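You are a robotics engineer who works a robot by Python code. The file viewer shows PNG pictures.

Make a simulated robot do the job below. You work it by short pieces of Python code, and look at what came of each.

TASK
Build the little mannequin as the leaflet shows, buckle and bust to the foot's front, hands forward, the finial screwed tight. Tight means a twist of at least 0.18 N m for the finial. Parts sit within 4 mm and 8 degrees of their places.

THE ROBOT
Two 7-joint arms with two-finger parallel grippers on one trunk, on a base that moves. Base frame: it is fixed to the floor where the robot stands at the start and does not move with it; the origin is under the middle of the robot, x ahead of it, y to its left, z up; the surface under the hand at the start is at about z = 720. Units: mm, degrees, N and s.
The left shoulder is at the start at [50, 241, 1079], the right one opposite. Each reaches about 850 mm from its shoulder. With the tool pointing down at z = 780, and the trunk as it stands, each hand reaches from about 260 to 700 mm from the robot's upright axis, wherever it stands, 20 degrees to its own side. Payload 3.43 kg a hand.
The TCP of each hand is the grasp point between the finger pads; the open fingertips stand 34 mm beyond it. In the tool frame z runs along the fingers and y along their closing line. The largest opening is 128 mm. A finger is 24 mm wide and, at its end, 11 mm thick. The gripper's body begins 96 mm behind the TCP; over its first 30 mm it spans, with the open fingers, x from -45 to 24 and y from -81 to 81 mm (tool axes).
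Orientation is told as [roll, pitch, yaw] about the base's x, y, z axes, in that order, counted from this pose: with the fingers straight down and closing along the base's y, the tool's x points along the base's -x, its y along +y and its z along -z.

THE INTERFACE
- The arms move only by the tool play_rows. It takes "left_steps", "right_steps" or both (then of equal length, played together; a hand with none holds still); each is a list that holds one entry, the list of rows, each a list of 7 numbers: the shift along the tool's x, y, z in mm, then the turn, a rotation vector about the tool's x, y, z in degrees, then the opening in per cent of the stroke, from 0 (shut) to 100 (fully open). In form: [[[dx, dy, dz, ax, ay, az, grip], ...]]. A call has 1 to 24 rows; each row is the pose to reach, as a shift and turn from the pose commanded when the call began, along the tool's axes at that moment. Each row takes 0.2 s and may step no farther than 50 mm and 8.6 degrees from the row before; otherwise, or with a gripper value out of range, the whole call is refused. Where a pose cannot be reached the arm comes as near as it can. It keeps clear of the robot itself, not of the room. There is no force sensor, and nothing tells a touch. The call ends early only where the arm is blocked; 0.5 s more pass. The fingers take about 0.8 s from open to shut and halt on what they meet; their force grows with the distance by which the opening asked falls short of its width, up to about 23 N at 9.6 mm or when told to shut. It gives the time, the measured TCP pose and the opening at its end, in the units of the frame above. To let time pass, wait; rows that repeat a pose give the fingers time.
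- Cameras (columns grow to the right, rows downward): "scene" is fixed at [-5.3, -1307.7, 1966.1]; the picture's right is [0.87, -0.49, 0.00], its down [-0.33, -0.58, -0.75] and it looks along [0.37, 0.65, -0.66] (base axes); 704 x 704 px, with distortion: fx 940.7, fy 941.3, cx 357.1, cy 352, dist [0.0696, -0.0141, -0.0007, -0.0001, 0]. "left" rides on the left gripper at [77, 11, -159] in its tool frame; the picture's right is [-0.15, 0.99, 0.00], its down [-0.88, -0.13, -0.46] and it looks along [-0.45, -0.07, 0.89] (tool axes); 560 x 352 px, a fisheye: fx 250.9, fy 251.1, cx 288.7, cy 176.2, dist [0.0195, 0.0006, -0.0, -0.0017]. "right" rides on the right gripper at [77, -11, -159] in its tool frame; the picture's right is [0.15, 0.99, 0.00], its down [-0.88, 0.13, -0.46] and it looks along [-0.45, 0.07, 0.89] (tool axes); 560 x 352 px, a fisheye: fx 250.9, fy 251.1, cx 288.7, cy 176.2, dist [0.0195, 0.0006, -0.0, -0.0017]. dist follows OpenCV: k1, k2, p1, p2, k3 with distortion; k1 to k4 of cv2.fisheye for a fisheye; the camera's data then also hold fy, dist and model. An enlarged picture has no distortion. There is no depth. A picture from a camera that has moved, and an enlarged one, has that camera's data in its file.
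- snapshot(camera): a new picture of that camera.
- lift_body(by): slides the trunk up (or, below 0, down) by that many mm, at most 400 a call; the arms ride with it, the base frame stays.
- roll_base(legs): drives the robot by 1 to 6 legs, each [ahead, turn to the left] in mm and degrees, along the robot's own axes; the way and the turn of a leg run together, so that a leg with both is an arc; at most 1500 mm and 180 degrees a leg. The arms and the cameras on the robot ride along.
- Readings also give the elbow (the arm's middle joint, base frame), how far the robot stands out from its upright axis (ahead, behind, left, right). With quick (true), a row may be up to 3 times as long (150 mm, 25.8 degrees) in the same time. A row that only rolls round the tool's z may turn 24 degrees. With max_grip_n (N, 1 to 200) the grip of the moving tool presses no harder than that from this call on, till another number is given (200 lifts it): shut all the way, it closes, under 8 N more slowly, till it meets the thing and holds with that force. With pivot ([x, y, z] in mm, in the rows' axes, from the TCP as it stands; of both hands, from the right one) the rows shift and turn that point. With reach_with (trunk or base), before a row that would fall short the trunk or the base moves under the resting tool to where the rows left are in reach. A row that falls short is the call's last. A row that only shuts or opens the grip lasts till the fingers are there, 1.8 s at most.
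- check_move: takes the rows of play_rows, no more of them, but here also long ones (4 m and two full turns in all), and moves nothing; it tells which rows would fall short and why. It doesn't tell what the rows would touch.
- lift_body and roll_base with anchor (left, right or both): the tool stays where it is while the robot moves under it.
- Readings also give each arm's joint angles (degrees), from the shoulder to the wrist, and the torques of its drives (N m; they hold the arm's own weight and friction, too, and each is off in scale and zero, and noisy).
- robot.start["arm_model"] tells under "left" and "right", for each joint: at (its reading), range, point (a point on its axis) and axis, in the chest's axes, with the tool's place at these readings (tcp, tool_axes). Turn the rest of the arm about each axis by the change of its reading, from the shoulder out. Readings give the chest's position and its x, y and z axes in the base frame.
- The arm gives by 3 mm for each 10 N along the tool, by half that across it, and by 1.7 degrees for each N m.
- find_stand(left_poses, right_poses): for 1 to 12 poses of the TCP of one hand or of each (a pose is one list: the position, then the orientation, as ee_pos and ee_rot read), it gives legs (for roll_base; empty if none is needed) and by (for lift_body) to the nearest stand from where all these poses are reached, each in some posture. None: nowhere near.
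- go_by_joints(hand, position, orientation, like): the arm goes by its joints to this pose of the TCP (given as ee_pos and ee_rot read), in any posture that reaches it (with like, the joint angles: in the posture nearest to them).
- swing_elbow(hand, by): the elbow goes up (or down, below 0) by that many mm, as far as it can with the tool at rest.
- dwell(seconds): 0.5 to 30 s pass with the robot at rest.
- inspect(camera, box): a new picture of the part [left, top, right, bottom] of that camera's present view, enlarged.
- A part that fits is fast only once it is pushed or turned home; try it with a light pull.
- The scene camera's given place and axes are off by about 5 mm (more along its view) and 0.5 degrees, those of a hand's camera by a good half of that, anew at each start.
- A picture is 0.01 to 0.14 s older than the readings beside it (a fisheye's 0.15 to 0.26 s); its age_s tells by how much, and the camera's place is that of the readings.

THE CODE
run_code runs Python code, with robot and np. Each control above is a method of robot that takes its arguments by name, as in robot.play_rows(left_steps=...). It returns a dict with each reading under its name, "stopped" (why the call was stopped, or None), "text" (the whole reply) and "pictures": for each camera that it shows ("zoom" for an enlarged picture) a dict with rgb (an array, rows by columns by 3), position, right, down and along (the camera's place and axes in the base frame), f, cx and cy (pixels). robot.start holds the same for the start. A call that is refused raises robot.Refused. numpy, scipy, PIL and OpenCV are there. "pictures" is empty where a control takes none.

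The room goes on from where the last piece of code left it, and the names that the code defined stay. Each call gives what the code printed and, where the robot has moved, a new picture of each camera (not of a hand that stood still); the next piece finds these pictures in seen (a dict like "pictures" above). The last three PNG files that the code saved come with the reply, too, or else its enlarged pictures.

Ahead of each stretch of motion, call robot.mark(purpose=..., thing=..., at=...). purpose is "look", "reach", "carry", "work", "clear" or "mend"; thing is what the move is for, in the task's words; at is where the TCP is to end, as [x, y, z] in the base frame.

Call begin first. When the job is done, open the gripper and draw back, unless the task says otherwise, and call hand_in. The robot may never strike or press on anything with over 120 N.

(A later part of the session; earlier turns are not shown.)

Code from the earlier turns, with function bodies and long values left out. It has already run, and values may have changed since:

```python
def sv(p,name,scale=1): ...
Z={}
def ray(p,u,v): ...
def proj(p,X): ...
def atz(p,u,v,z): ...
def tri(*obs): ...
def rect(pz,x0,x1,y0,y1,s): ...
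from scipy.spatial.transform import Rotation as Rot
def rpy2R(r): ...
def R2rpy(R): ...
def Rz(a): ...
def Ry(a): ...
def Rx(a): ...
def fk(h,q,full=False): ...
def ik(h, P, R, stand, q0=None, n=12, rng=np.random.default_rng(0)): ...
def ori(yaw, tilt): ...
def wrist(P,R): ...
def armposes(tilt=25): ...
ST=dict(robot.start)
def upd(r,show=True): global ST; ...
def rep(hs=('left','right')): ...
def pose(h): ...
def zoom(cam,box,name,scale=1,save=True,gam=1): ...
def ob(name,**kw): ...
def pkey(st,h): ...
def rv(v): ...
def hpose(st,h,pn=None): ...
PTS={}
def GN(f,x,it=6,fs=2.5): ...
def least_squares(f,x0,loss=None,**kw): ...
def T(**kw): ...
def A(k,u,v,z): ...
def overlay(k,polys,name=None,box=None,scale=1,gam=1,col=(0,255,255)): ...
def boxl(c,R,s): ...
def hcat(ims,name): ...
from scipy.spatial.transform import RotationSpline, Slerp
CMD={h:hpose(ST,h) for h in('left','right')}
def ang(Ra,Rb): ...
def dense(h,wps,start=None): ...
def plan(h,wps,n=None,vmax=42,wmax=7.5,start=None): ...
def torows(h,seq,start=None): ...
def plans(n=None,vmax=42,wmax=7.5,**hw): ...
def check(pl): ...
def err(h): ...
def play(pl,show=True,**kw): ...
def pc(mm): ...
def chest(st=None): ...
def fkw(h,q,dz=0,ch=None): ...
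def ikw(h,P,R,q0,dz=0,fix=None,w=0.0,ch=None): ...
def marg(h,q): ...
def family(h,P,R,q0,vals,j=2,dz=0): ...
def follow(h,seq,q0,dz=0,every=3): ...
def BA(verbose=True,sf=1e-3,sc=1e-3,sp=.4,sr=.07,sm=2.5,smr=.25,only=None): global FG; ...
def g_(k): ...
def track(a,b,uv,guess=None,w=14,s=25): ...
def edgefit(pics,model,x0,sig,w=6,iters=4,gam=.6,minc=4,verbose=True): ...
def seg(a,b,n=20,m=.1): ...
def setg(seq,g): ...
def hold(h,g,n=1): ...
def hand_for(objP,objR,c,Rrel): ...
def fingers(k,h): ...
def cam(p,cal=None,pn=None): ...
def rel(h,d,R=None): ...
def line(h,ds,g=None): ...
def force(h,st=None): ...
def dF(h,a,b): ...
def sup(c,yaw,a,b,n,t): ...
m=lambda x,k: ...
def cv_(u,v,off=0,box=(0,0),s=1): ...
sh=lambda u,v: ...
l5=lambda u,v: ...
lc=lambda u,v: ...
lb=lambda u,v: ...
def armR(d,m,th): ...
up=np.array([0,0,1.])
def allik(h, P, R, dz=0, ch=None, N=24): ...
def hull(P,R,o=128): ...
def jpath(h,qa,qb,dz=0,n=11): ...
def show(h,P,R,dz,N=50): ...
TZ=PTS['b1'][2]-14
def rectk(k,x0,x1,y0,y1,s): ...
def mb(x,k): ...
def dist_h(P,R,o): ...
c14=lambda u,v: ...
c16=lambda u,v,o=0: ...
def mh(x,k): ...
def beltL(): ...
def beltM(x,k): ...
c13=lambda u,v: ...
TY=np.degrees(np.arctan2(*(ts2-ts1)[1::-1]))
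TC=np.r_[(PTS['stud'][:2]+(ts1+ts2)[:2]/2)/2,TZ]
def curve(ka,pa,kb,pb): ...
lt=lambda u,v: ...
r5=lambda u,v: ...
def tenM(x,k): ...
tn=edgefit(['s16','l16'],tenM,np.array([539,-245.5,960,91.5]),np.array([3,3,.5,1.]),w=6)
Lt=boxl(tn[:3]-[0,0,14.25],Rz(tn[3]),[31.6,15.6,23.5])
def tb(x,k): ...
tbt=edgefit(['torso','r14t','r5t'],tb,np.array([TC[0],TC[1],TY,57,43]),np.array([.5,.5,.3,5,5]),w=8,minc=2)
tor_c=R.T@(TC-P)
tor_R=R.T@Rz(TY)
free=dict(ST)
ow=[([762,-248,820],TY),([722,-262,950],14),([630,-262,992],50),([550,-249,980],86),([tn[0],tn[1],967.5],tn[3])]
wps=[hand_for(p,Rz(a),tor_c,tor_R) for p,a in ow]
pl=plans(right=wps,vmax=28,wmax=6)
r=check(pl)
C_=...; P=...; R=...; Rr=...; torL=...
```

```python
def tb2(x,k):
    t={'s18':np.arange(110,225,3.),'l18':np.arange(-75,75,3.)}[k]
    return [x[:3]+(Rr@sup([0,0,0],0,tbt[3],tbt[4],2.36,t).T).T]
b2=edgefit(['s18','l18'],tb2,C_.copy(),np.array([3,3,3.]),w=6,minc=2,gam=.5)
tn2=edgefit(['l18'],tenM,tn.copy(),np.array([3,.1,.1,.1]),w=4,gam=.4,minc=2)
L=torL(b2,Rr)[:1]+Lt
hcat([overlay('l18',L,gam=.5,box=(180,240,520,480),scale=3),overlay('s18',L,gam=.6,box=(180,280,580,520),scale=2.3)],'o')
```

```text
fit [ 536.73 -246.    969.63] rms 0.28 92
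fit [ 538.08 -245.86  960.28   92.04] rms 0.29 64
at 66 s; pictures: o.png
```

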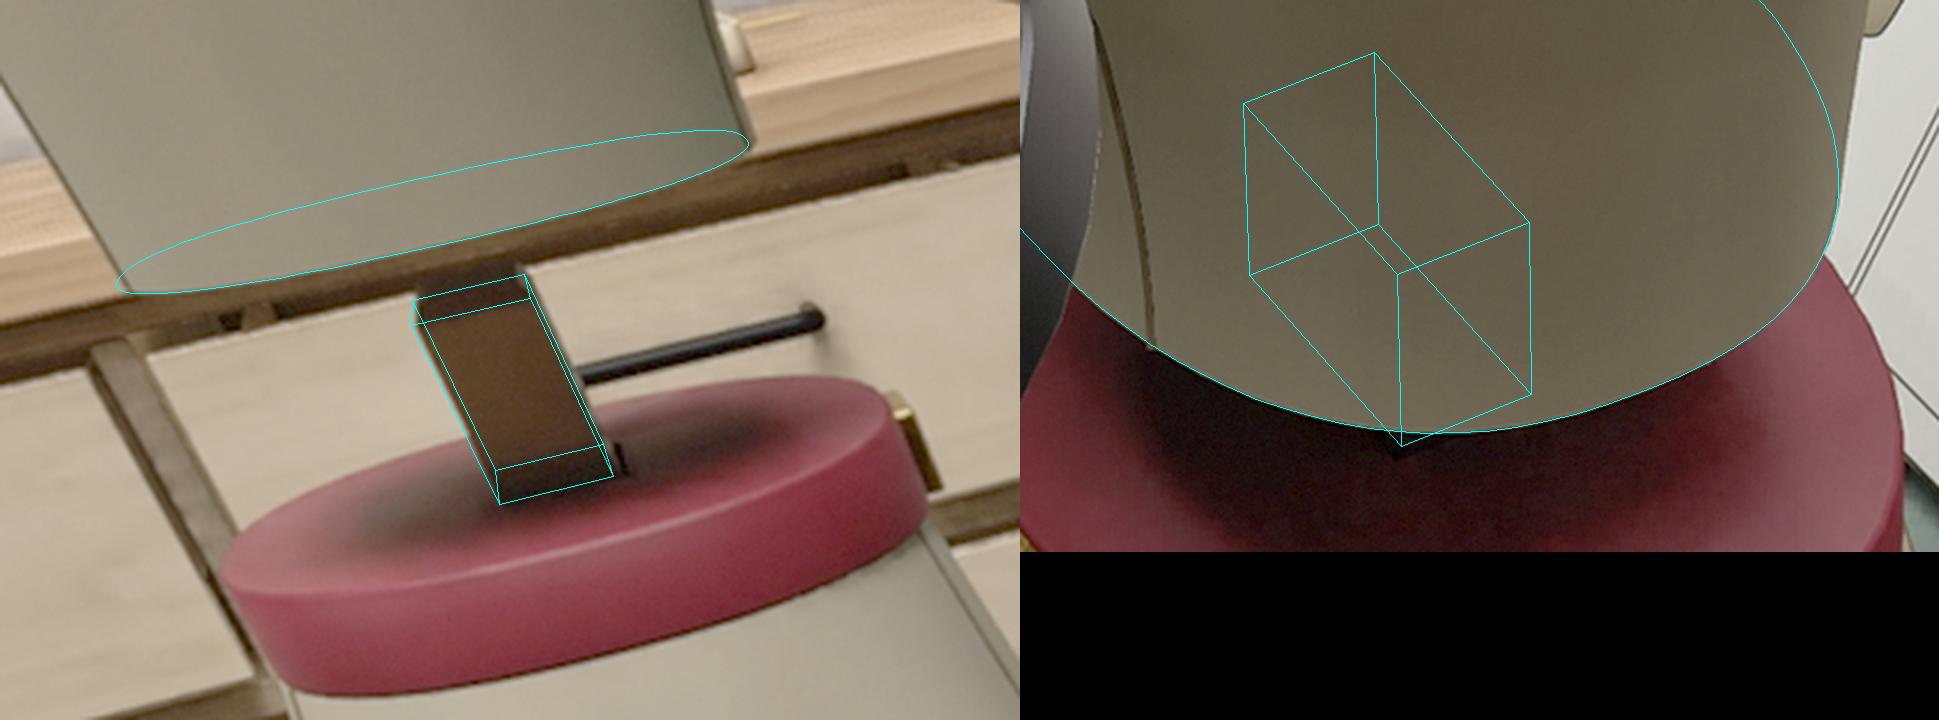

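```python
free=dict(ST)
play({'right':line('right',[[1.3,0,-3],[1.3,0,-8],[1.3,0,-12],[1.3,0,-15]])}); print('F',dF('right',free,ST))
if err('right')[0][2]<3.5 and dF('right',free,ST)[2]<4:
    play({'right':line('right',[[0,0,-6],[0,0,-13],[0,0,-18],[0,0,-21],[0,0,-23]])}); print('F',dF('right',free,ST))
zoom('left',[115,25,195,105],'l19',gam=.6); zoom('right',[205,50,375,240],'r19',save=False)
for uv in [(280,315),(296,70),(187,216),(367,239)]: print(uv,track('r16','r19',uv))
```

```text
right [539.9, -258.8, 1165.6] [-0.3, 25.0, -88.8] open 46.0 q [103.5, 34.1, -72.8, 86.0, -59.4, 99.0, -46.5] tq [15.56, -0.94, 10.48, -1.95, 0.77, -0.46, -0.04]
t 67.3 base [138.7, -35.1, -17.2] chest [143.6, -39.8, 1180.7]
right meas-cmd [0.3 0.1 1. ] [ 0.09  0.27 -0.25]
F [-0.1  0.1  0.1]
right [541.3, -260.0, 1145.5] [-0.2, 25.2, -88.7] open 46.0 q [101.2, 35.4, -73.3, 88.3, -60.9, 96.9, -47.1] tq [13.01, -0.46, 7.95, -0.52, 0.37, -0.13, 0.07]
t 68.8 base [138.7, -35.1, -17.2] chest [143.2, -39.7, 1180.8]
right meas-cmd [ 1.7 -1.1  3.9] [ 0.3   0.19 -0.19]
F [-0.1 -0.6  7. ]
(280, 315) ((280.0, 315.5), 0.94)
(296, 70) ((296.1, 69.6), 0.98)
(187, 216) ((187.0, 216.0), 0.98)
(367, 239) ((367.1, 238.9), 0.99)
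at 69 s; pictures: scene, right, l19.png
```

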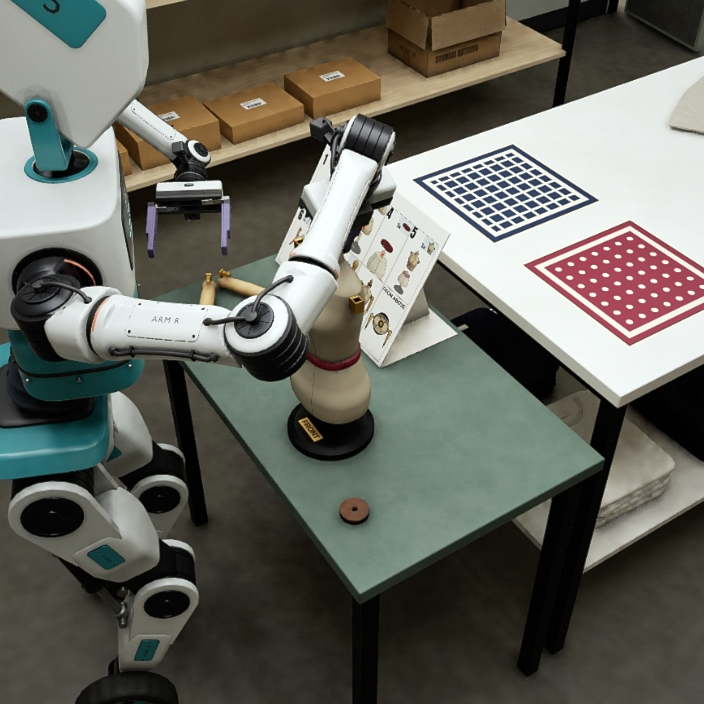

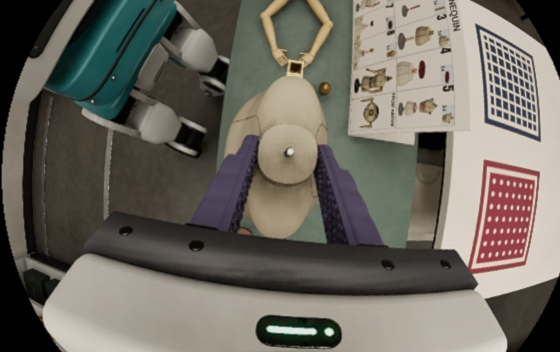

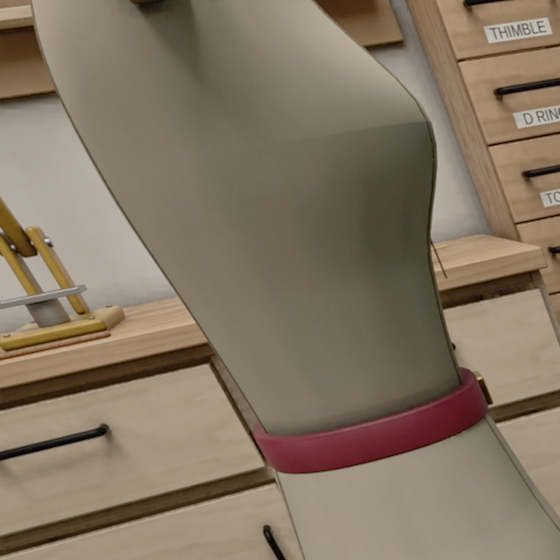

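```python
def intool(k,u,v,h,x=11.5):
    o,d=ray(cam(k),u,v); P,R=hpose(Z[k]['st'],h); o=R.T@(o-P); d=R.T@d; X=o+d*(x-o[0])/d[0]; return X-[0,np.sign(X[1])*Z[k]['st'][h+'_opening']/2,0]
for uv in [(158,151),(190,145),(215,139),(255,147),(325,212),(400,260),(470,259),(559,320)]: print(uv,intool('lfb',*uv,'left').round(1))
for n in ['Atip','Apl','Ac1','Ac2','Ad1','Ad2','Btip','Bpl','Bc1','Bc2','Bd1','Bd2']: print(n,PTS[n].round(1))
def sph(c,r,k,t):
    o=cam(k)['position']; v=np.array(c)-o; D=np.linalg.norm(v); v/=D; e1=np.cross(v,[0,0,1.]); e1/=np.linalg.norm(e1); e2=np.cross(e1,v); t=np.radians(t)
    return np.array(c)-v*r*r/D+r*np.sqrt(1-r*r/D/D)*(np.cos(t)[:,None]*e1+np.sin(t)[:,None]*e2)
def ballM(x,k):
    ta,tb_={'s3hooks':(np.r_[np.arange(-25,50,4.),np.arange(125,205,4.)],np.arange(135,270,4.)),'l5a':(np.arange(-25,55,4.),np.arange(125,205,4.)),'l1cn':(np.r_[np.arange(-50,0,4.),np.arange(100,160,4.)],np.arange(70,200,4.))}[k]
    return [sph(x[:3],x[6],k,ta),sph(x[3:6],x[6],k,tb_)]
bl=edgefit(['s3hooks','l5a'],ballM,np.array([504.4,241.4,732,538.4,239.1,732,15]),np.ones(7)*3,w=8)
full=lambda k:[sph(bl[:3],bl[6],k,np.arange(0,361,6.)),sph(bl[3:6],bl[6],k,np.arange(0,361,6.))]
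hcat([overlay(k,full(k),gam=.8) for k in('s3hooks','l5a','l1cn')],'o')
```

```text
(158, 151) [11.5  0.7 33. ]
(190, 145) [11.5  4.4 33.5]
(215, 139) [11.5  7.5 34.4]
(255, 147) [11.5 10.3 29.4]
(325, 212) [11.5  9.3  5.9]
(400, 260) [11.5 10.4 -9.1]
(470, 259) [ 11.5  15.7 -11.1]
(559, 320) [ 11.5  16.  -26.4]
Atip [496.6 221.1 759.9]
Apl [507.2 241.4 765.7]
Ac1 [494.9 223.9 764.6]
Ac2 [500.9 221.4 764.1]
Ad1 [502.6 240.  763.6]
Ad2 [508.5 237.8 763.1]
Btip [547.4 220.2 760.6]
Bpl [535.1 239.2 766.2]
Bc1 [543.  220.4 764.7]
Bc2 [548.8 224.9 764.2]
Bd1 [533.9 233.7 764.8]
Bd2 [540.1 240.4 762.7]
fit [503.53 237.49 734.68 538.11 236.22 734.71  15.13] rms 0.7 120
at 69 s; pictures: o.png
```

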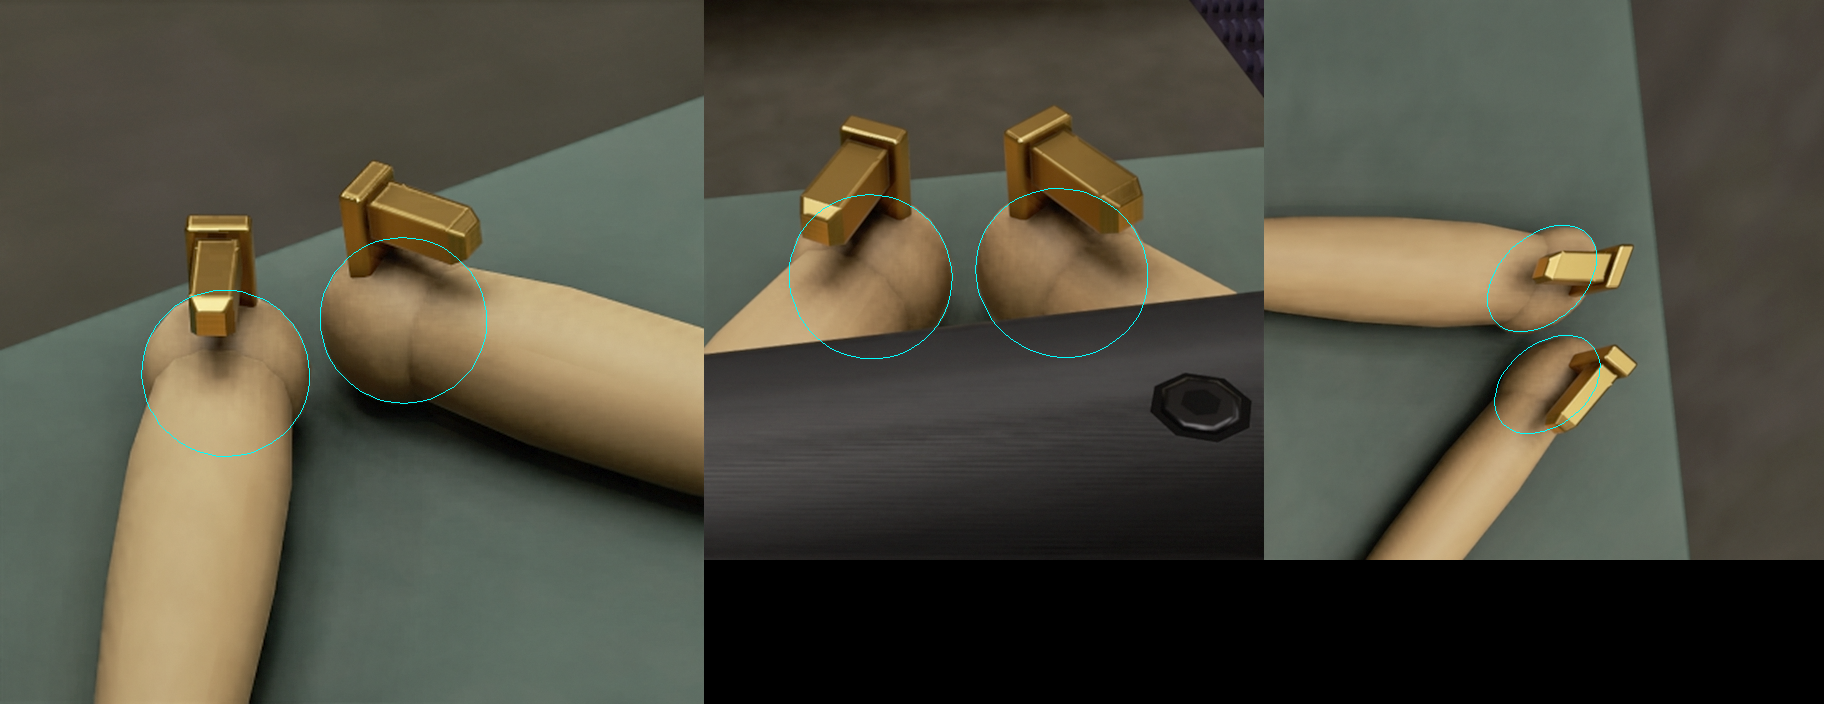

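```python
bA=bl[:3].copy(); bB=bl[3:6].copy()
dA=np.array([444.4-bA[0],129.5-bA[1],0]); print(np.degrees(np.arctan2(dA[1],dA[0])),np.degrees(np.arctan2(*(PTS['Atip']-PTS['Apl'])[1::-1])))
dA=Rz(-118.2)@[1,0,0]; fA=np.cross(up,dA); print(fA)
RA=armR(dA,up,20)
def tcpA(d,z,f=0): t=bA+d*dA+f*fA; t[2]=z; return t-33.5*RA[:,2]
PApre,PApush,PAgr=tcpA(-28,775,.5),tcpA(4.5,759.5,.5),tcpA(32,TZ+2.5+10.8)
eY=Rz(92)@[1,0,0]; Mc=np.array([540.,-246,934])
RAput=armR(-up,eY,20); ballA=Mc+[0,0,147]-114*eY
relA=RA.T@(bA-PAgr); PAput=ballA-RAput@relA; print(relA,PAput)
mid=Slerp([0,1],Rot.from_matrix([RA,RAput])); print('turn',ang(RA,RAput))
seq=[(PApre+[-10,-10,50],RA,15),(PApre,RA,15),(PApush,RA,15),(PAgr,RA,30),(PAgr+[0,0,100],RA,0),(np.array([480,100,1020.]),mid(.35).as_matrix(),0),(np.array([460,-100,1200.]),mid(.7).as_matrix(),0),(np.array([480,-330,1200.]),mid(.92).as_matrix(),0),(PAput+[0,0,40],RAput,0),(PAput,RAput,0)]
print(robot.check_move(left_steps=[torows('left',seq)])['text'])
follow('left',plan('left',[(s[0],s[1]) for s in seq]),ST['left_joint angles'],every=3)
```

```text
-118.70347684351803 -117.59731859897971
[ 0.88 -0.47  0.  ]
[-9.2   0.    2.79] [ 543.64 -350.34 1080.48]
turn 158.77048635139553
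left hand would fall short: row 1, 8, 9, 10 (row 1: joint 3, 5 at its end (1 is at the shoulder); short by 125.0 mm and 8.0 degrees; no clear posture reaches the last pose from here; it does with the base 100.0 mm ahead and 0.0 to the left; it does with the tool turned by [-15.0, -1.0, 0.0] degrees about the base axes; with reach_with the robot looks for a place from which the rows are in reach)
0 [459. 184. 910.] [ 102.   92. -146.   98.  164.  -81.   47.] e 0.0 m 0 elb [ 357.  471. 1164.]
3 [517. 273. 850.] [  91.   75. -150.   68.  174.  -92.   30.] e 0.0 m -10 elb [ 437.  432. 1164.]
6 [510. 248. 758.] [  67.   60. -147.   55.  189.  -90.   17.] e 0.0 m -25 elb [ 478.  384. 1100.]
9 [503. 237. 850.] [  97.   76. -154.   78.  172.  -85.   33.] e 0.0 m -8 elb [ 429.  438. 1172.]
12 [495. 194. 934.] [ 121.   89. -149.   98.  150.  -87.   47.] e 0.0 m -2 elb [ 376.  465. 1175.]
15 [486. 139. 983.] [ 127.   84. -143.  110.  146.  -84.   45.] e 0.0 m 4 elb [ 396.  456. 1195.]
18 [ 476.   73. 1052.] [ 132.   72. -134.  117.  150.  -80.   41.] e 0.0 m 13 elb [ 434.  427. 1244.]
21 [ 466.    2. 1142.] [ 138.   55. -121.  115.  157.  -79.   37.] e 0.0 m 7 elb [ 464.  369. 1317.]
24 [ 460.  -87. 1199.] [ 140.   35. -110.  104.  157.  -78.   30.] e 0.0 m 7 elb [ 477.  280. 1380.]
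27 [ 464. -210. 1200.] [ 137.   12. -106.   87.  151.  -74.   22.] e 0.0 m 13 elb [ 480.  158. 1402.]
30 [ 479. -328. 1200.] [ 133.  -10. -104.   60.  144.  -77.    7.] e 0.0 m 13 elb [ 456.   40. 1383.]
33 [ 544. -350. 1114.] [ 124.  -11. -110.   60.  134.  -67.   -7.] e 0.0 m 12 elb [ 481.   25. 1341.]
35 [ 544. -350. 1080.] [ 121.  -11. -112.   64.  132.  -62.   -6.] e 0.0 m 12 elb [ 488.   25. 1331.]
at 69 s; pictures: scene
```

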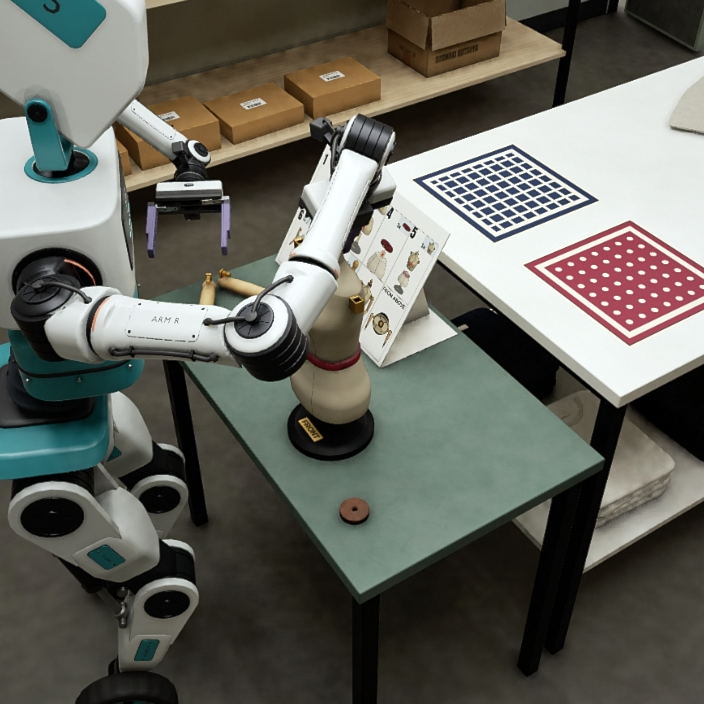

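```python
def colM(x,k):
    t={'belt':np.arange(0,360,5.),'r1':np.arange(-90,90,5.),'r14c':np.arange(-10,190,5.)}[k]
    return [sup(x[:3],0,x[3],x[3],2,t)]
cl=edgefit(['belt','r1'],colM,np.r_[PTS['collar'],23.5],np.array([1,1,.5,3]),w=4)
Pc=np.r_[cl[:2],TZ+1.8+33.5]; Rc=ori(180,0)
robot.mark(purpose='clear',thing='torso',at=[535,-330,1190])
play({'right':line('right',[[0,0,2.5]],0)+line('right',[[0,0,2.5]],pc(78))})
assert ST['right_opening']>70
P0,R0_=CMD['right']
seq=plan('right',[(P0+[-3,-60,45],R0_),([500,-470,1090],ori(-135,10),pc(70)),(Pc+[0,-6,90],Rc),(Pc,Rc)])
follow('right',seq,ST['right_joint angles'],every=5); r=check({'right':seq})
if 'every row' in r['text']:
    robot.mark(purpose='reach',thing='collar',at=[float(a) for a in Pc])
    play({'right':seq[:-2]+[(Pc+[0,0,4],Rc,seq[-1][2])]+seq[-1:]})
    zoom('right',[225,95,355,215],'r20',save=False); zoom('scene',[270,220,400,350],'s20',save=False); zoom('left',[85,0,195,110],'l20',save=False)
    hcat([overlay('r20',fingers('r20','right')+colM(cl,'belt'),gam=.7),overlay('s20',[],gam=.7),overlay('l20',[],gam=.7)],'o')
```

```text
fit [ 480.77 -438.3   732.42   24.81] rms 0.52 111
right [540.3, -258.1, 1145.0] [-0.2, 25.2, -88.7] open 78.1 q [101.2, 35.3, -73.3, 88.5, -60.9, 96.8, -46.8] tq [13.85, -0.89, 8.63, -1.25, 0.42, -0.2, 0.03]
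t 69.6 base [138.7, -35.1, -17.2] chest [143.3, -39.7, 1180.7]
right meas-cmd [0.7 0.8 0.9] [ 0.3   0.19 -0.19]
0 [ 539. -269. 1154.] [102.  36. -73.  87. -60.  98. -48.] e 0.0 m 17 elb [ 315. -519. 1241.]
5 [ 517. -428. 1151.] [105.  53. -75.  86. -67. 105. -45.] e 0.0 m 10 elb [ 238. -566. 1238.]
10 [ 494. -468. 1051.] [100.  62. -84. 102. -81.  96. -10.] e 0.0 m 19 elb [ 195. -585. 1211.]
15 [ 481. -447.  872.] [ 84.  58. -96. 105. -96.  80.  29.] e 0.0 m 35 elb [ 215. -580. 1160.]
19 [ 481. -438.  755.] [  72.   52. -101.   97. -105.   67.   31.] e 0.0 m 46 elb [ 237. -565. 1114.]
20 rows: every row is in reach
right [481.5, -438.6, 756.5] [0.0, -0.5, 179.6] open 70.4 q [72.5, 52.0, -101.0, 96.6, -104.4, 67.2, 31.8] tq [12.05, 1.44, 8.0, 1.56, -0.11, -0.04, 0.06]
t 73.9 base [138.7, -35.1, -17.2] chest [145.2, -40.0, 1179.3]
right meas-cmd [ 0.7 -0.3  1.7] [ 0.   0.5 -0.4]
at 74 s; pictures: scene, right, o.png
```

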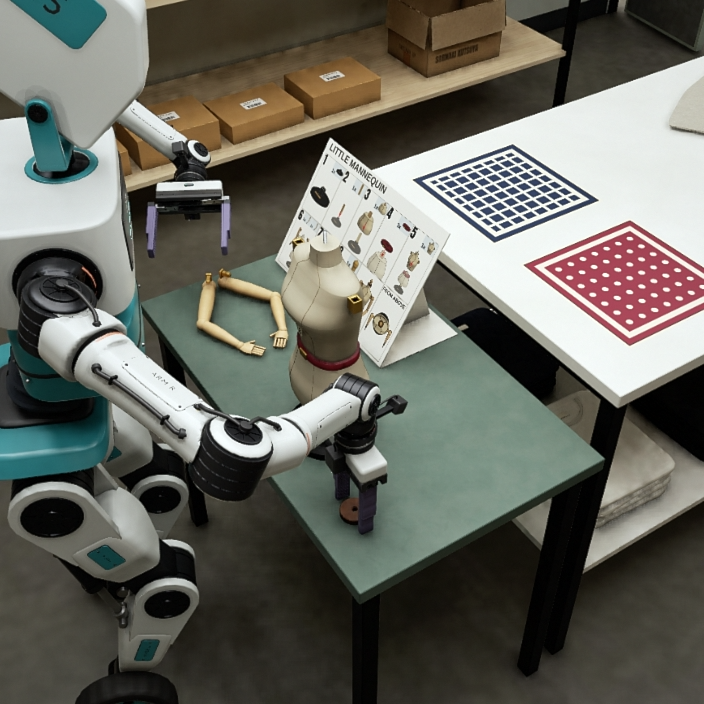

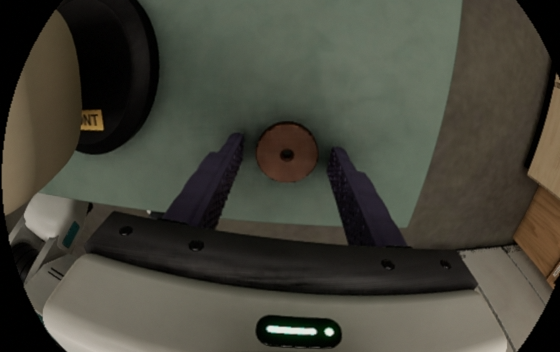

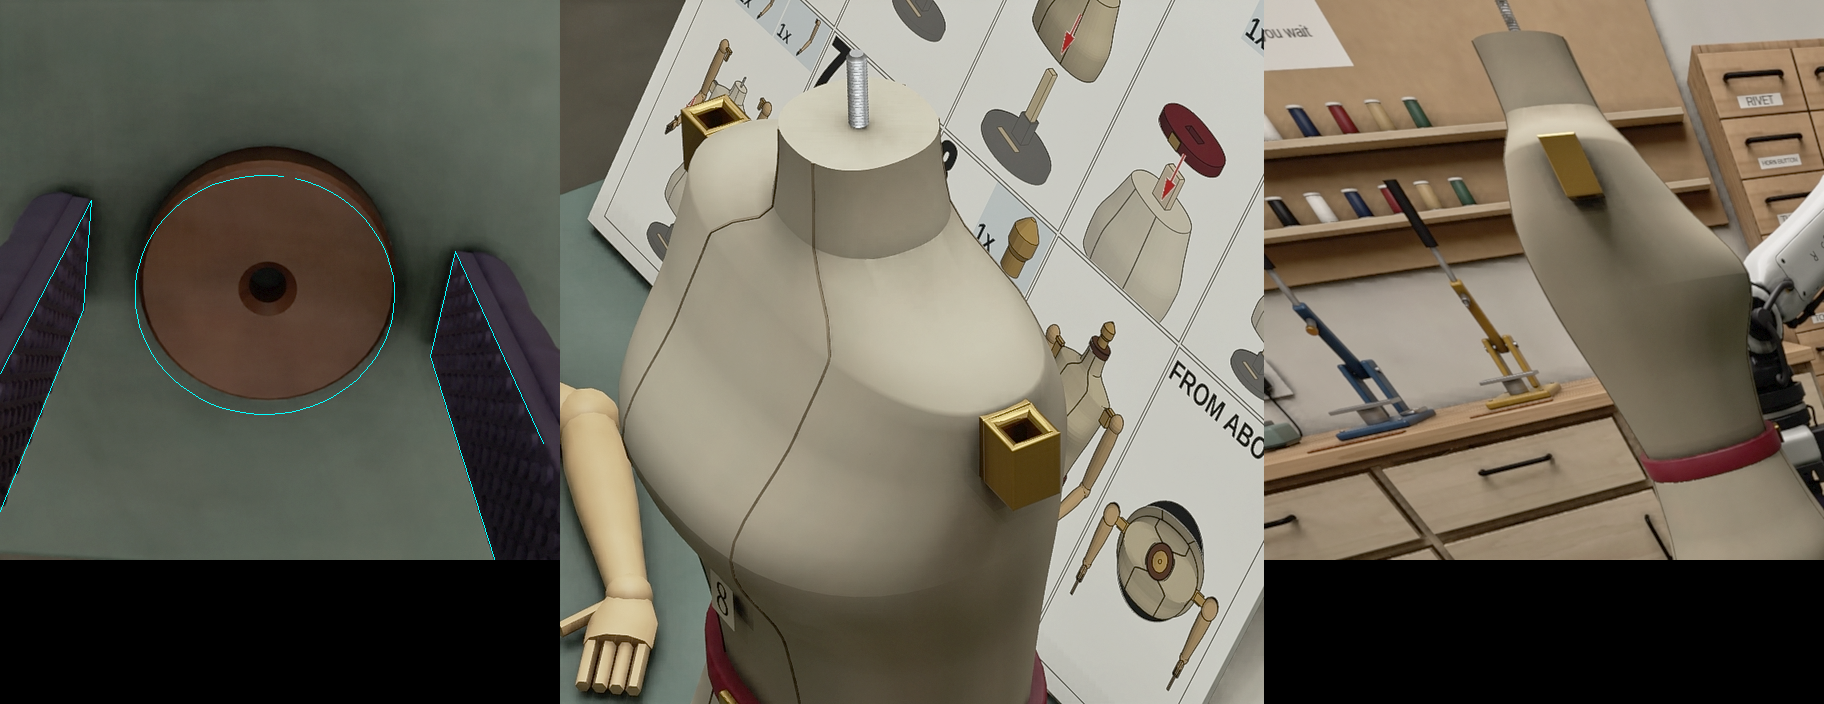

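```python
play({'right':line('right',[[0,0,-1.4]],0)+line('right',[[0,0,-1.4]]*4,0)})
zoom('right',[225,95,355,215],'r21',save=False); zoom('scene',[325,270,385,330],'s21a',save=False); zoom('scene',[285,218,345,278],'s21b',save=False); zoom('left',[105,0,175,70],'l21',save=False)
hcat([overlay('s21a',[],gam=.7),overlay('s21b',[],gam=.7),overlay('l21',[],gam=.7)],'o')
overlay('r21',fingers('r21','right')+colM(cl,'belt'),'o2',gam=.7,scale=1.5)
```

```text
right [481.2, -438.3, 755.4] [0.0, -0.4, 179.5] open 48.4 q [72.3, 52.0, -101.1, 96.6, -104.5, 67.1, 31.8] tq [12.01, 1.66, 8.36, 1.34, -0.03, 0.02, 0.0]
t 75.0 base [138.7, -35.1, -17.2] chest [145.2, -40.0, 1179.3]
right meas-cmd [0.4 0.  2. ] [ 0.   0.4 -0.5]
at 75 s; pictures: scene, right, o.png, o2.png
```

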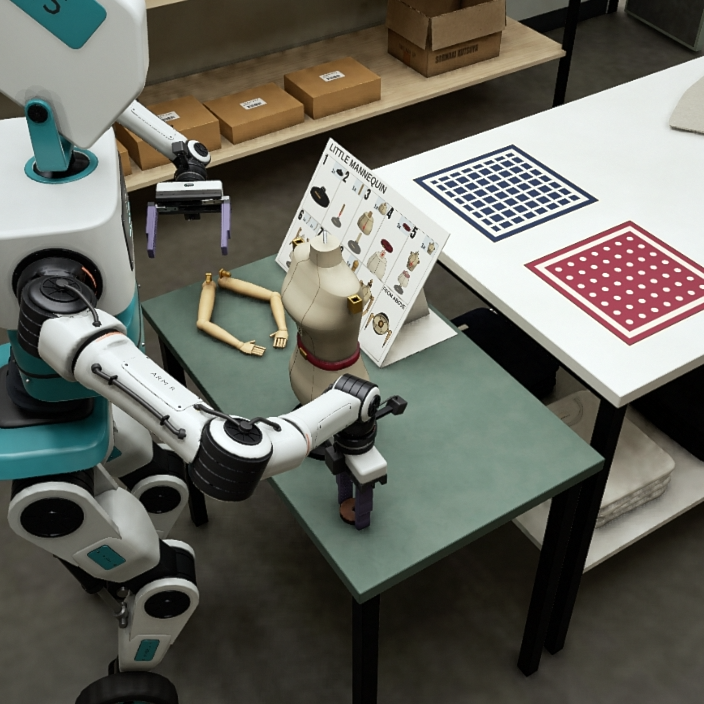

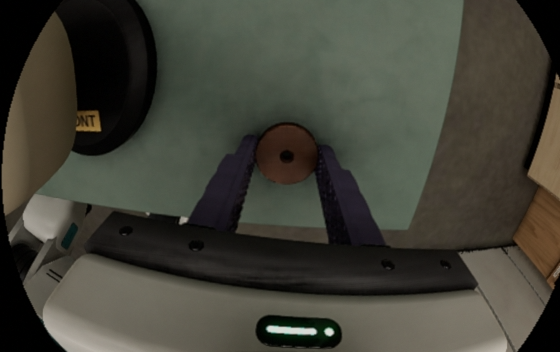

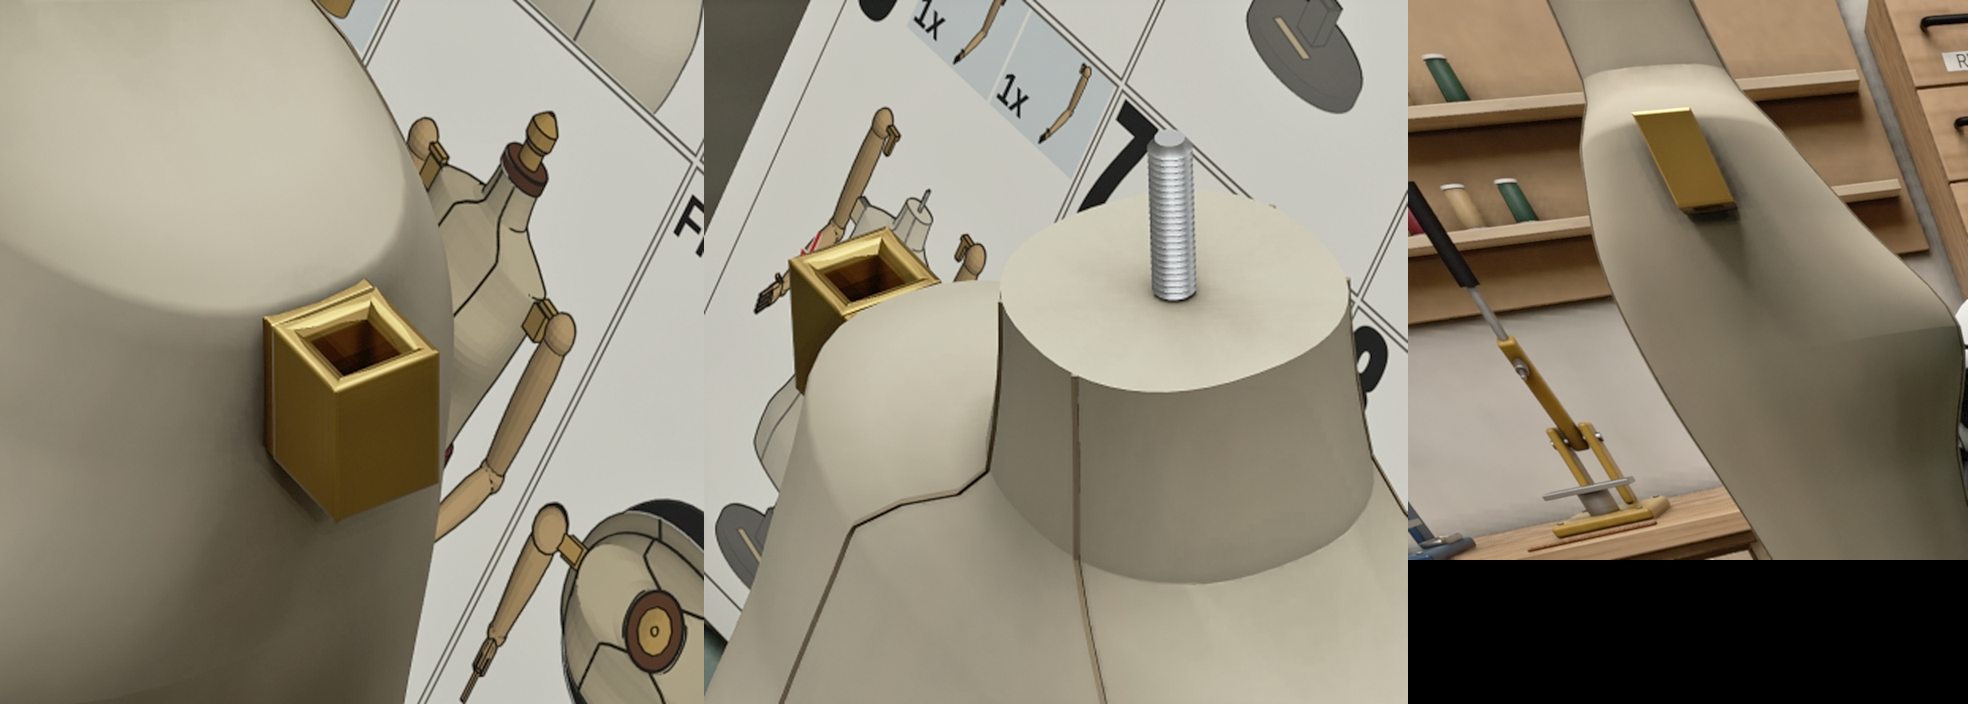

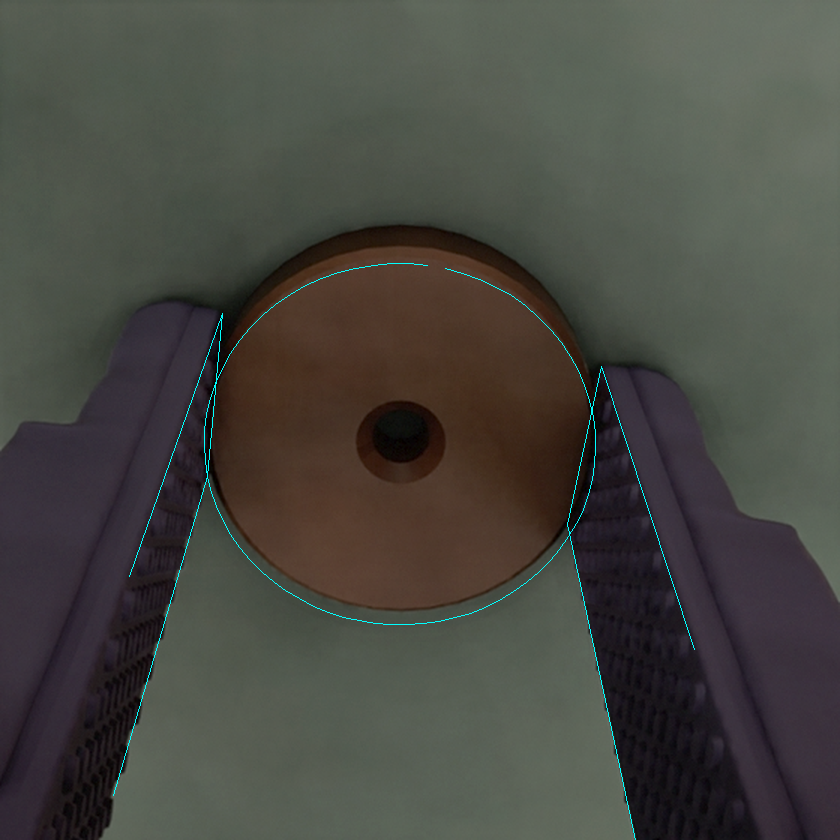

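```python
P,R=hpose(ST,'right'); col_c=R.T@(A('r21',*cv_(401,442,0,(0,0),1.5),TZ+12)-P); col_R=R.T.copy(); print('collar in hand',col_c)
o1,o2=T(s21b=(790-704,259),l21=(1690-1408,108)),T(s21b=(886-704,227),l21=(1633-1408,112)); print(o1,o2)
zs=(o1[0][2]+o2[0][2])/2
for z in (zs,1083.6):
    cs=np.array([A('s21a',u,v,z) for u,v in [(274,323),(373,286),(438,351),(338,393)]]); print(z,cs.mean(0),np.linalg.norm(cs-np.roll(cs,1,0),axis=1),'B',A('s21b',866-704,273,z),'stud',A('s21b',1171-704,137,z+74.2))
robot.mark(purpose='carry',thing='collar',at=[465,-570,830])
play(plans(right=[(Pc+[0,-3,30],Rc),([465,-570,830],Rc)],vmax=35))
print('A pre'); show('left',PApre,RA,0); print('A grasp'); show('left',PAgr,RA,0)
print(robot.find_stand(left_poses=[[float(a) for a in np.r_[PAput+[0,0,30],R2rpy(RAput)]]])['text'])
```

```text
collar in hand [ 1.12 -0.08 23.88]
(array([ 525.6, -150.2, 1084.2]), [0.7, 0.7]) (array([ 540.8, -150.1, 1084.5]), [0.5, 0.5])
1084.35 [ 540.81 -334.5  1084.35] [16.68 15.   15.93 15.55] B [ 533.98 -158.   1084.35] stud [ 537.14 -246.09 1158.55]
1083.6 [ 541.27 -333.67 1083.6 ] [16.69 15.01 15.94 15.56] B [ 534.43 -157.02 1083.6 ] stud [ 537.64 -245.11 1157.8 ]
right [465.0, -570.6, 830.9] [-0.1, -0.4, 179.5] open 48.4 q [78.6, 65.5, -95.0, 89.5, -94.6, 74.9, 8.1] tq [11.39, 0.81, 8.73, 0.08, -0.11, -0.04, 0.04]
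t 76.8 base [138.7, -35.1, -17.2] chest [145.2, -40.0, 1179.3]
right meas-cmd [ 0.  -0.6  0.9] [ 0.1  0.4 -0.5]
A pre
   [  33.   67.  -77.   46.  153. -103.   35.] m 11 elb [ 422.  418. 1067.]
   [  22.   65.  -54.   46.  142. -105.   39.] m 10 elb [ 407.  419. 1049.]
   [  12.   61.  -31.   46.  128. -110.   44.] m 5 elb [ 391.  413. 1025.]
   [  59.   65. -126.   46.   -4.  100. -156.] m 15 elb [ 458.  403. 1094.]
   [  33.   67.  -77.   46.  -27.  103. -145.] m 12 elb [ 422.  418. 1067.]
   [  22.   65.  -54.   46.  -38.  105. -141.] m 10 elb [ 407.  419. 1049.]
   [  12.   61.  -31.   46.  -52.  110. -136.] m 5 elb [ 391.  413. 1025.]
A grasp
   [ 29.  66. -79.  56. 155. -90.  35.] m 9 elb [ 415.  417. 1055.]
   [ 16.  64. -57.  56. 144. -93.  40.] m 20 elb [ 395.  419. 1037.]
   [  8.  60. -38.  56. 134. -97.  44.] m 18 elb [ 378.  415. 1017.]
   [   1.   54.  -19.   56.  121. -103.   49.] m 12 elb [359. 404. 991.]
   [  58.   63. -130.   56.   -1.   87. -158.] m 14 elb [ 463.  395. 1086.]
   [  47.   65. -110.   56.  -11.   88. -153.] m 19 elb [ 443.  407. 1075.]
   [  29.   66.  -79.   56.  -25.   90. -145.] m 25 elb [ 415.  417. 1055.]
   [  16.   64.  -57.   56.  -36.   93. -140.] m 22 elb [ 395.  419. 1037.]
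   [   8.   60.  -38.   56.  -46.   97. -136.] m 18 elb [ 378.  415. 1017.]
   [   1.   54.  -19.   56.  -59.  103. -131.] m 12 elb [359. 404. 991.]
legs: [[0.0, -45.0], [106.1, 0.0], [0.0, 45.0]]
by: 0.0
at 77 s; pictures: scene, right
```

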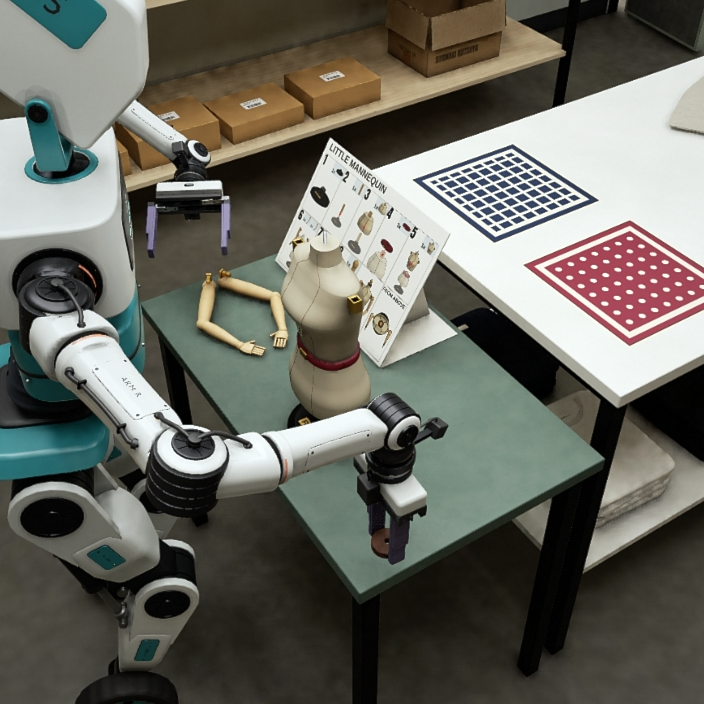

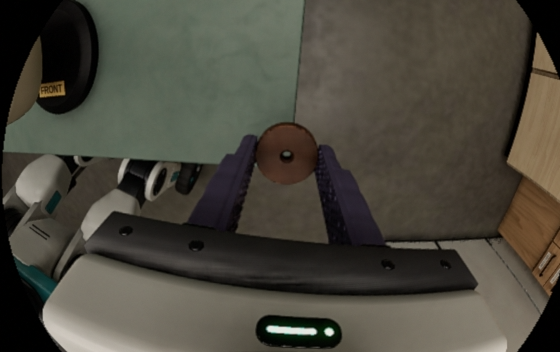

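```python
SA=np.array([541.0,-334.2,1084.2]); SB=np.array([533.9,-157.6,1084.2]); MY=92.3; eY=Rz(MY)@[1,0,0]
def putpose(S_,side,th,hover):
    Rp_=armR(-up,-side*eY,th); t=np.radians(th)
    ball=S_+side*25.5*eY+[0,0,-3+hover]
    tipc=ball-up*32+(-side*eY)*(-1.7); return tipc-33.5*Rp_[:,2],Rp_
for th in (20,26,32):
  P_,R_=putpose(SA,-1,th,30); mid=Slerp([0,1],Rot.from_matrix([CMD['left'][1],R_]))
  seq=[(np.array([480,100,1020.]),mid(.35).as_matrix(),0),(np.array([460,-100,1200.]),mid(.7).as_matrix(),0),(np.array([480,-330,1200.]),mid(.92).as_matrix(),0),(P_,R_,0),(P_-[0,0,32],R_,0)]
  print(th,robot.check_move(left_steps=[torows('left',seq)])['text'])
for y in (-250,-280,-310,-330):
  P_,R_=putpose(SA,-1,20,30); P_[1]=y; mid=Slerp([0,1],Rot.from_matrix([CMD['left'][1],R_]))
  seq=[(np.array([480,100,1020.]),mid(.35).as_matrix(),0),(np.array([460,-100,1200.]),mid(.7).as_matrix(),0),(P_,R_,0)]
  print(y,robot.check_move(left_steps=[torows('left',seq)])['text'])
```

```text
20 every row is in reach
26 every row is in reach
32 every row is in reach
-250 every row is in reach
-280 every row is in reach
-310 every row is in reach
-330 every row is in reach
at 77 s; pictures: scene
```

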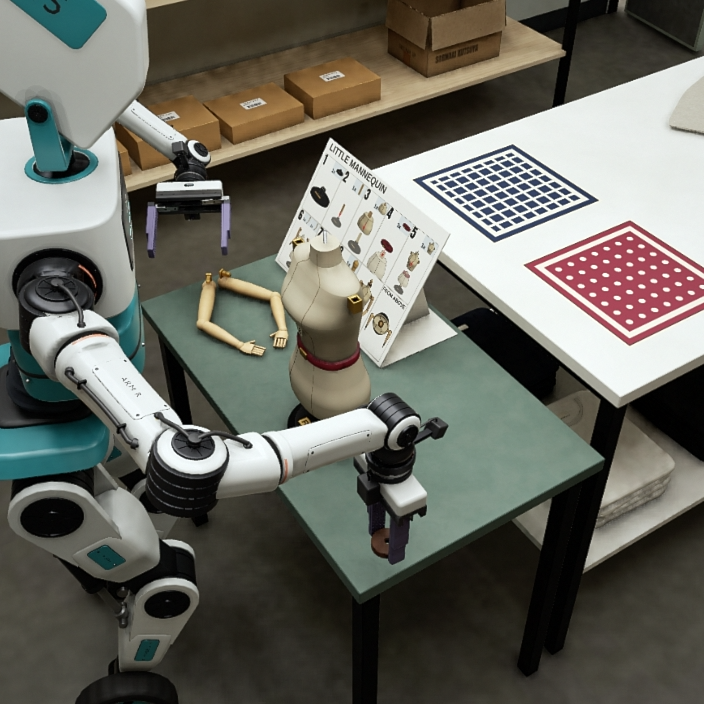

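```python
PA0=tcpA(-8,812,.5)
qA0,e=ikw('left',PA0,RA,[22,65,-54,46,142,-105,39],0,(2,-45)); print(PA0,qA0,e)
jpath('left',np.array(ST['left_joint angles']),qA0,n=9)
follow('left',plan('left',[(PApre,RA),(PApush,RA),(PAgr,RA)],start=(PA0,RA),n=9),qA0,every=2)
```

```text
[522.63 272.05 823.46] [ 12.23  72.94 -45.    62.95 144.89 -99.74  46.02] 0.008946300825559776
[454. 173. 913.] [-0.41 -0.89 -0.18] low [570. 232. 886.] xmax [602. 386. 961.] elb [ 350.  474. 1161.]
[470. 193. 904.] [-0.44 -0.86 -0.26] low [390. 201. 883.] xmax [625. 396. 971.] elb [ 364.  470. 1166.]
[486. 208. 895.] [-0.47 -0.83 -0.31] low [406. 221. 873.] xmax [647. 400. 977.] elb [ 377.  465. 1165.]
[500. 219. 887.] [-0.49 -0.8  -0.35] low [422. 235. 862.] xmax [666. 402. 978.] elb [ 389.  459. 1159.]
[512. 227. 877.] [-0.51 -0.78 -0.37] low [435. 245. 852.] xmax [681. 405. 973.] elb [ 398.  454. 1148.]
[522. 234. 866.] [-0.51 -0.77 -0.37] low [445. 253. 840.] xmax [692. 410. 964.] elb [ 403.  450. 1133.]
[527. 242. 853.] [-0.5  -0.78 -0.37] low [450. 260. 828.] xmax [695. 421. 950.] elb [ 403.  446. 1116.]
[528. 254. 839.] [-0.48 -0.8  -0.36] low [450. 270. 814.] xmax [691. 439. 932.] elb [ 397.  444. 1098.]
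[523. 272. 823.] [-0.44 -0.83 -0.34] low [443. 283. 801.] xmax [678. 466. 912.] elb [ 385.  444. 1080.]
0 [525. 276. 820.] [  13.   72.  -45.   61.  144. -101.   46.] e 0.0 m 14 elb [ 387.  442. 1075.]
2 [532. 289. 791.] [  18.   65.  -46.   48.  138. -106.   42.] e 0.0 m 9 elb [ 400.  421. 1046.]
4 [520. 267. 774.] [  14.   65.  -46.   53.  139. -101.   42.] e 0.0 m 14 elb [ 393.  423. 1042.]
6 [507. 244. 755.] [ 12.  63. -47.  57. 140. -96.  42.] e 0.0 m 19 elb [ 387.  421. 1034.]
8 [503. 237. 744.] [ 12.  62. -47.  56. 139. -95.  42.] e 0.0 m 20 elb [ 386.  418. 1027.]
at 77 s; pictures: none, as the robot has not moved
```

```python
robot.mark(purpose='reach',thing="the mannequin's left arm",at=[float(a) for a in PAgr])
r=upd(robot.go_by_joints(hand='left',position=[float(a) for a in PA0],orientation=[float(a) for a in R2rpy(RA)],like=[float(a) for a in qA0]))
CMD['left']=(PA0.copy(),RA.copy()); print(err('left'))
PApre=tcpA(-34,771,.5)
seq=setg(plan('left',[(tcpA(-36,790,.5),RA),(PApre,RA)],n=6),pc(17.6))
r=check({'left':seq})
if 'every row' in r['text']:
    play({'left':seq}); upd(robot.dwell(seconds=0.5),False)
    zoom('left',[235,70,355,190],'l22',save=False); zoom('scene',[180,230,260,310],'s22',save=False)
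    L=[PTS[k] for k in('Atip','Apl','Btip','Bpl')]
    hcat([overlay('l22',L+fingers('l22','left')+full('l22'),gam=.7,scale=1.6),overlay('s22',L+fingers('s22','left'),gam=.7,scale=1.27)],'o')
```

```text
left [523.6, 272.5, 823.4] [-0.1, 69.8, 61.8] open 127.8 q [13.3, 72.9, -46.0, 62.6, 144.8, -99.7, 46.0] tq [6.95, 9.25, 3.07, -0.6, 0.52, -1.04, -0.05]
right [465.2, -570.4, 830.6] [0.0, -0.4, 179.5] open 48.4 q [80.8, 65.3, -98.1, 89.5, -93.8, 73.8, 8.3] tq [11.79, 1.05, 9.21, 0.41, -0.03, 0.08, 0.01]
t 80.3 base [138.7, -35.1, -17.2] chest [145.1, -39.9, 1179.3]
(array([ 1. ,  0.5, -0.1]), array([ 0.16, -0.12,  0.09]))
6 rows: every row is in reach
left [535.0, 295.4, 782.3] [-0.1, 70.0, 61.8] open 17.7 q [20.5, 62.1, -47.4, 42.1, 136.0, -108.5, 39.7] tq [7.32, 8.85, 2.49, -1.16, 0.45, -1.09, -0.01]
t 81.8 base [138.7, -35.1, -17.2] chest [145.1, -40.0, 1179.3]
left meas-cmd [ 0.1  0.4 -0.2] [-0.02 -0.03  0.09]
at 82 s; pictures: scene, left, o.png
```

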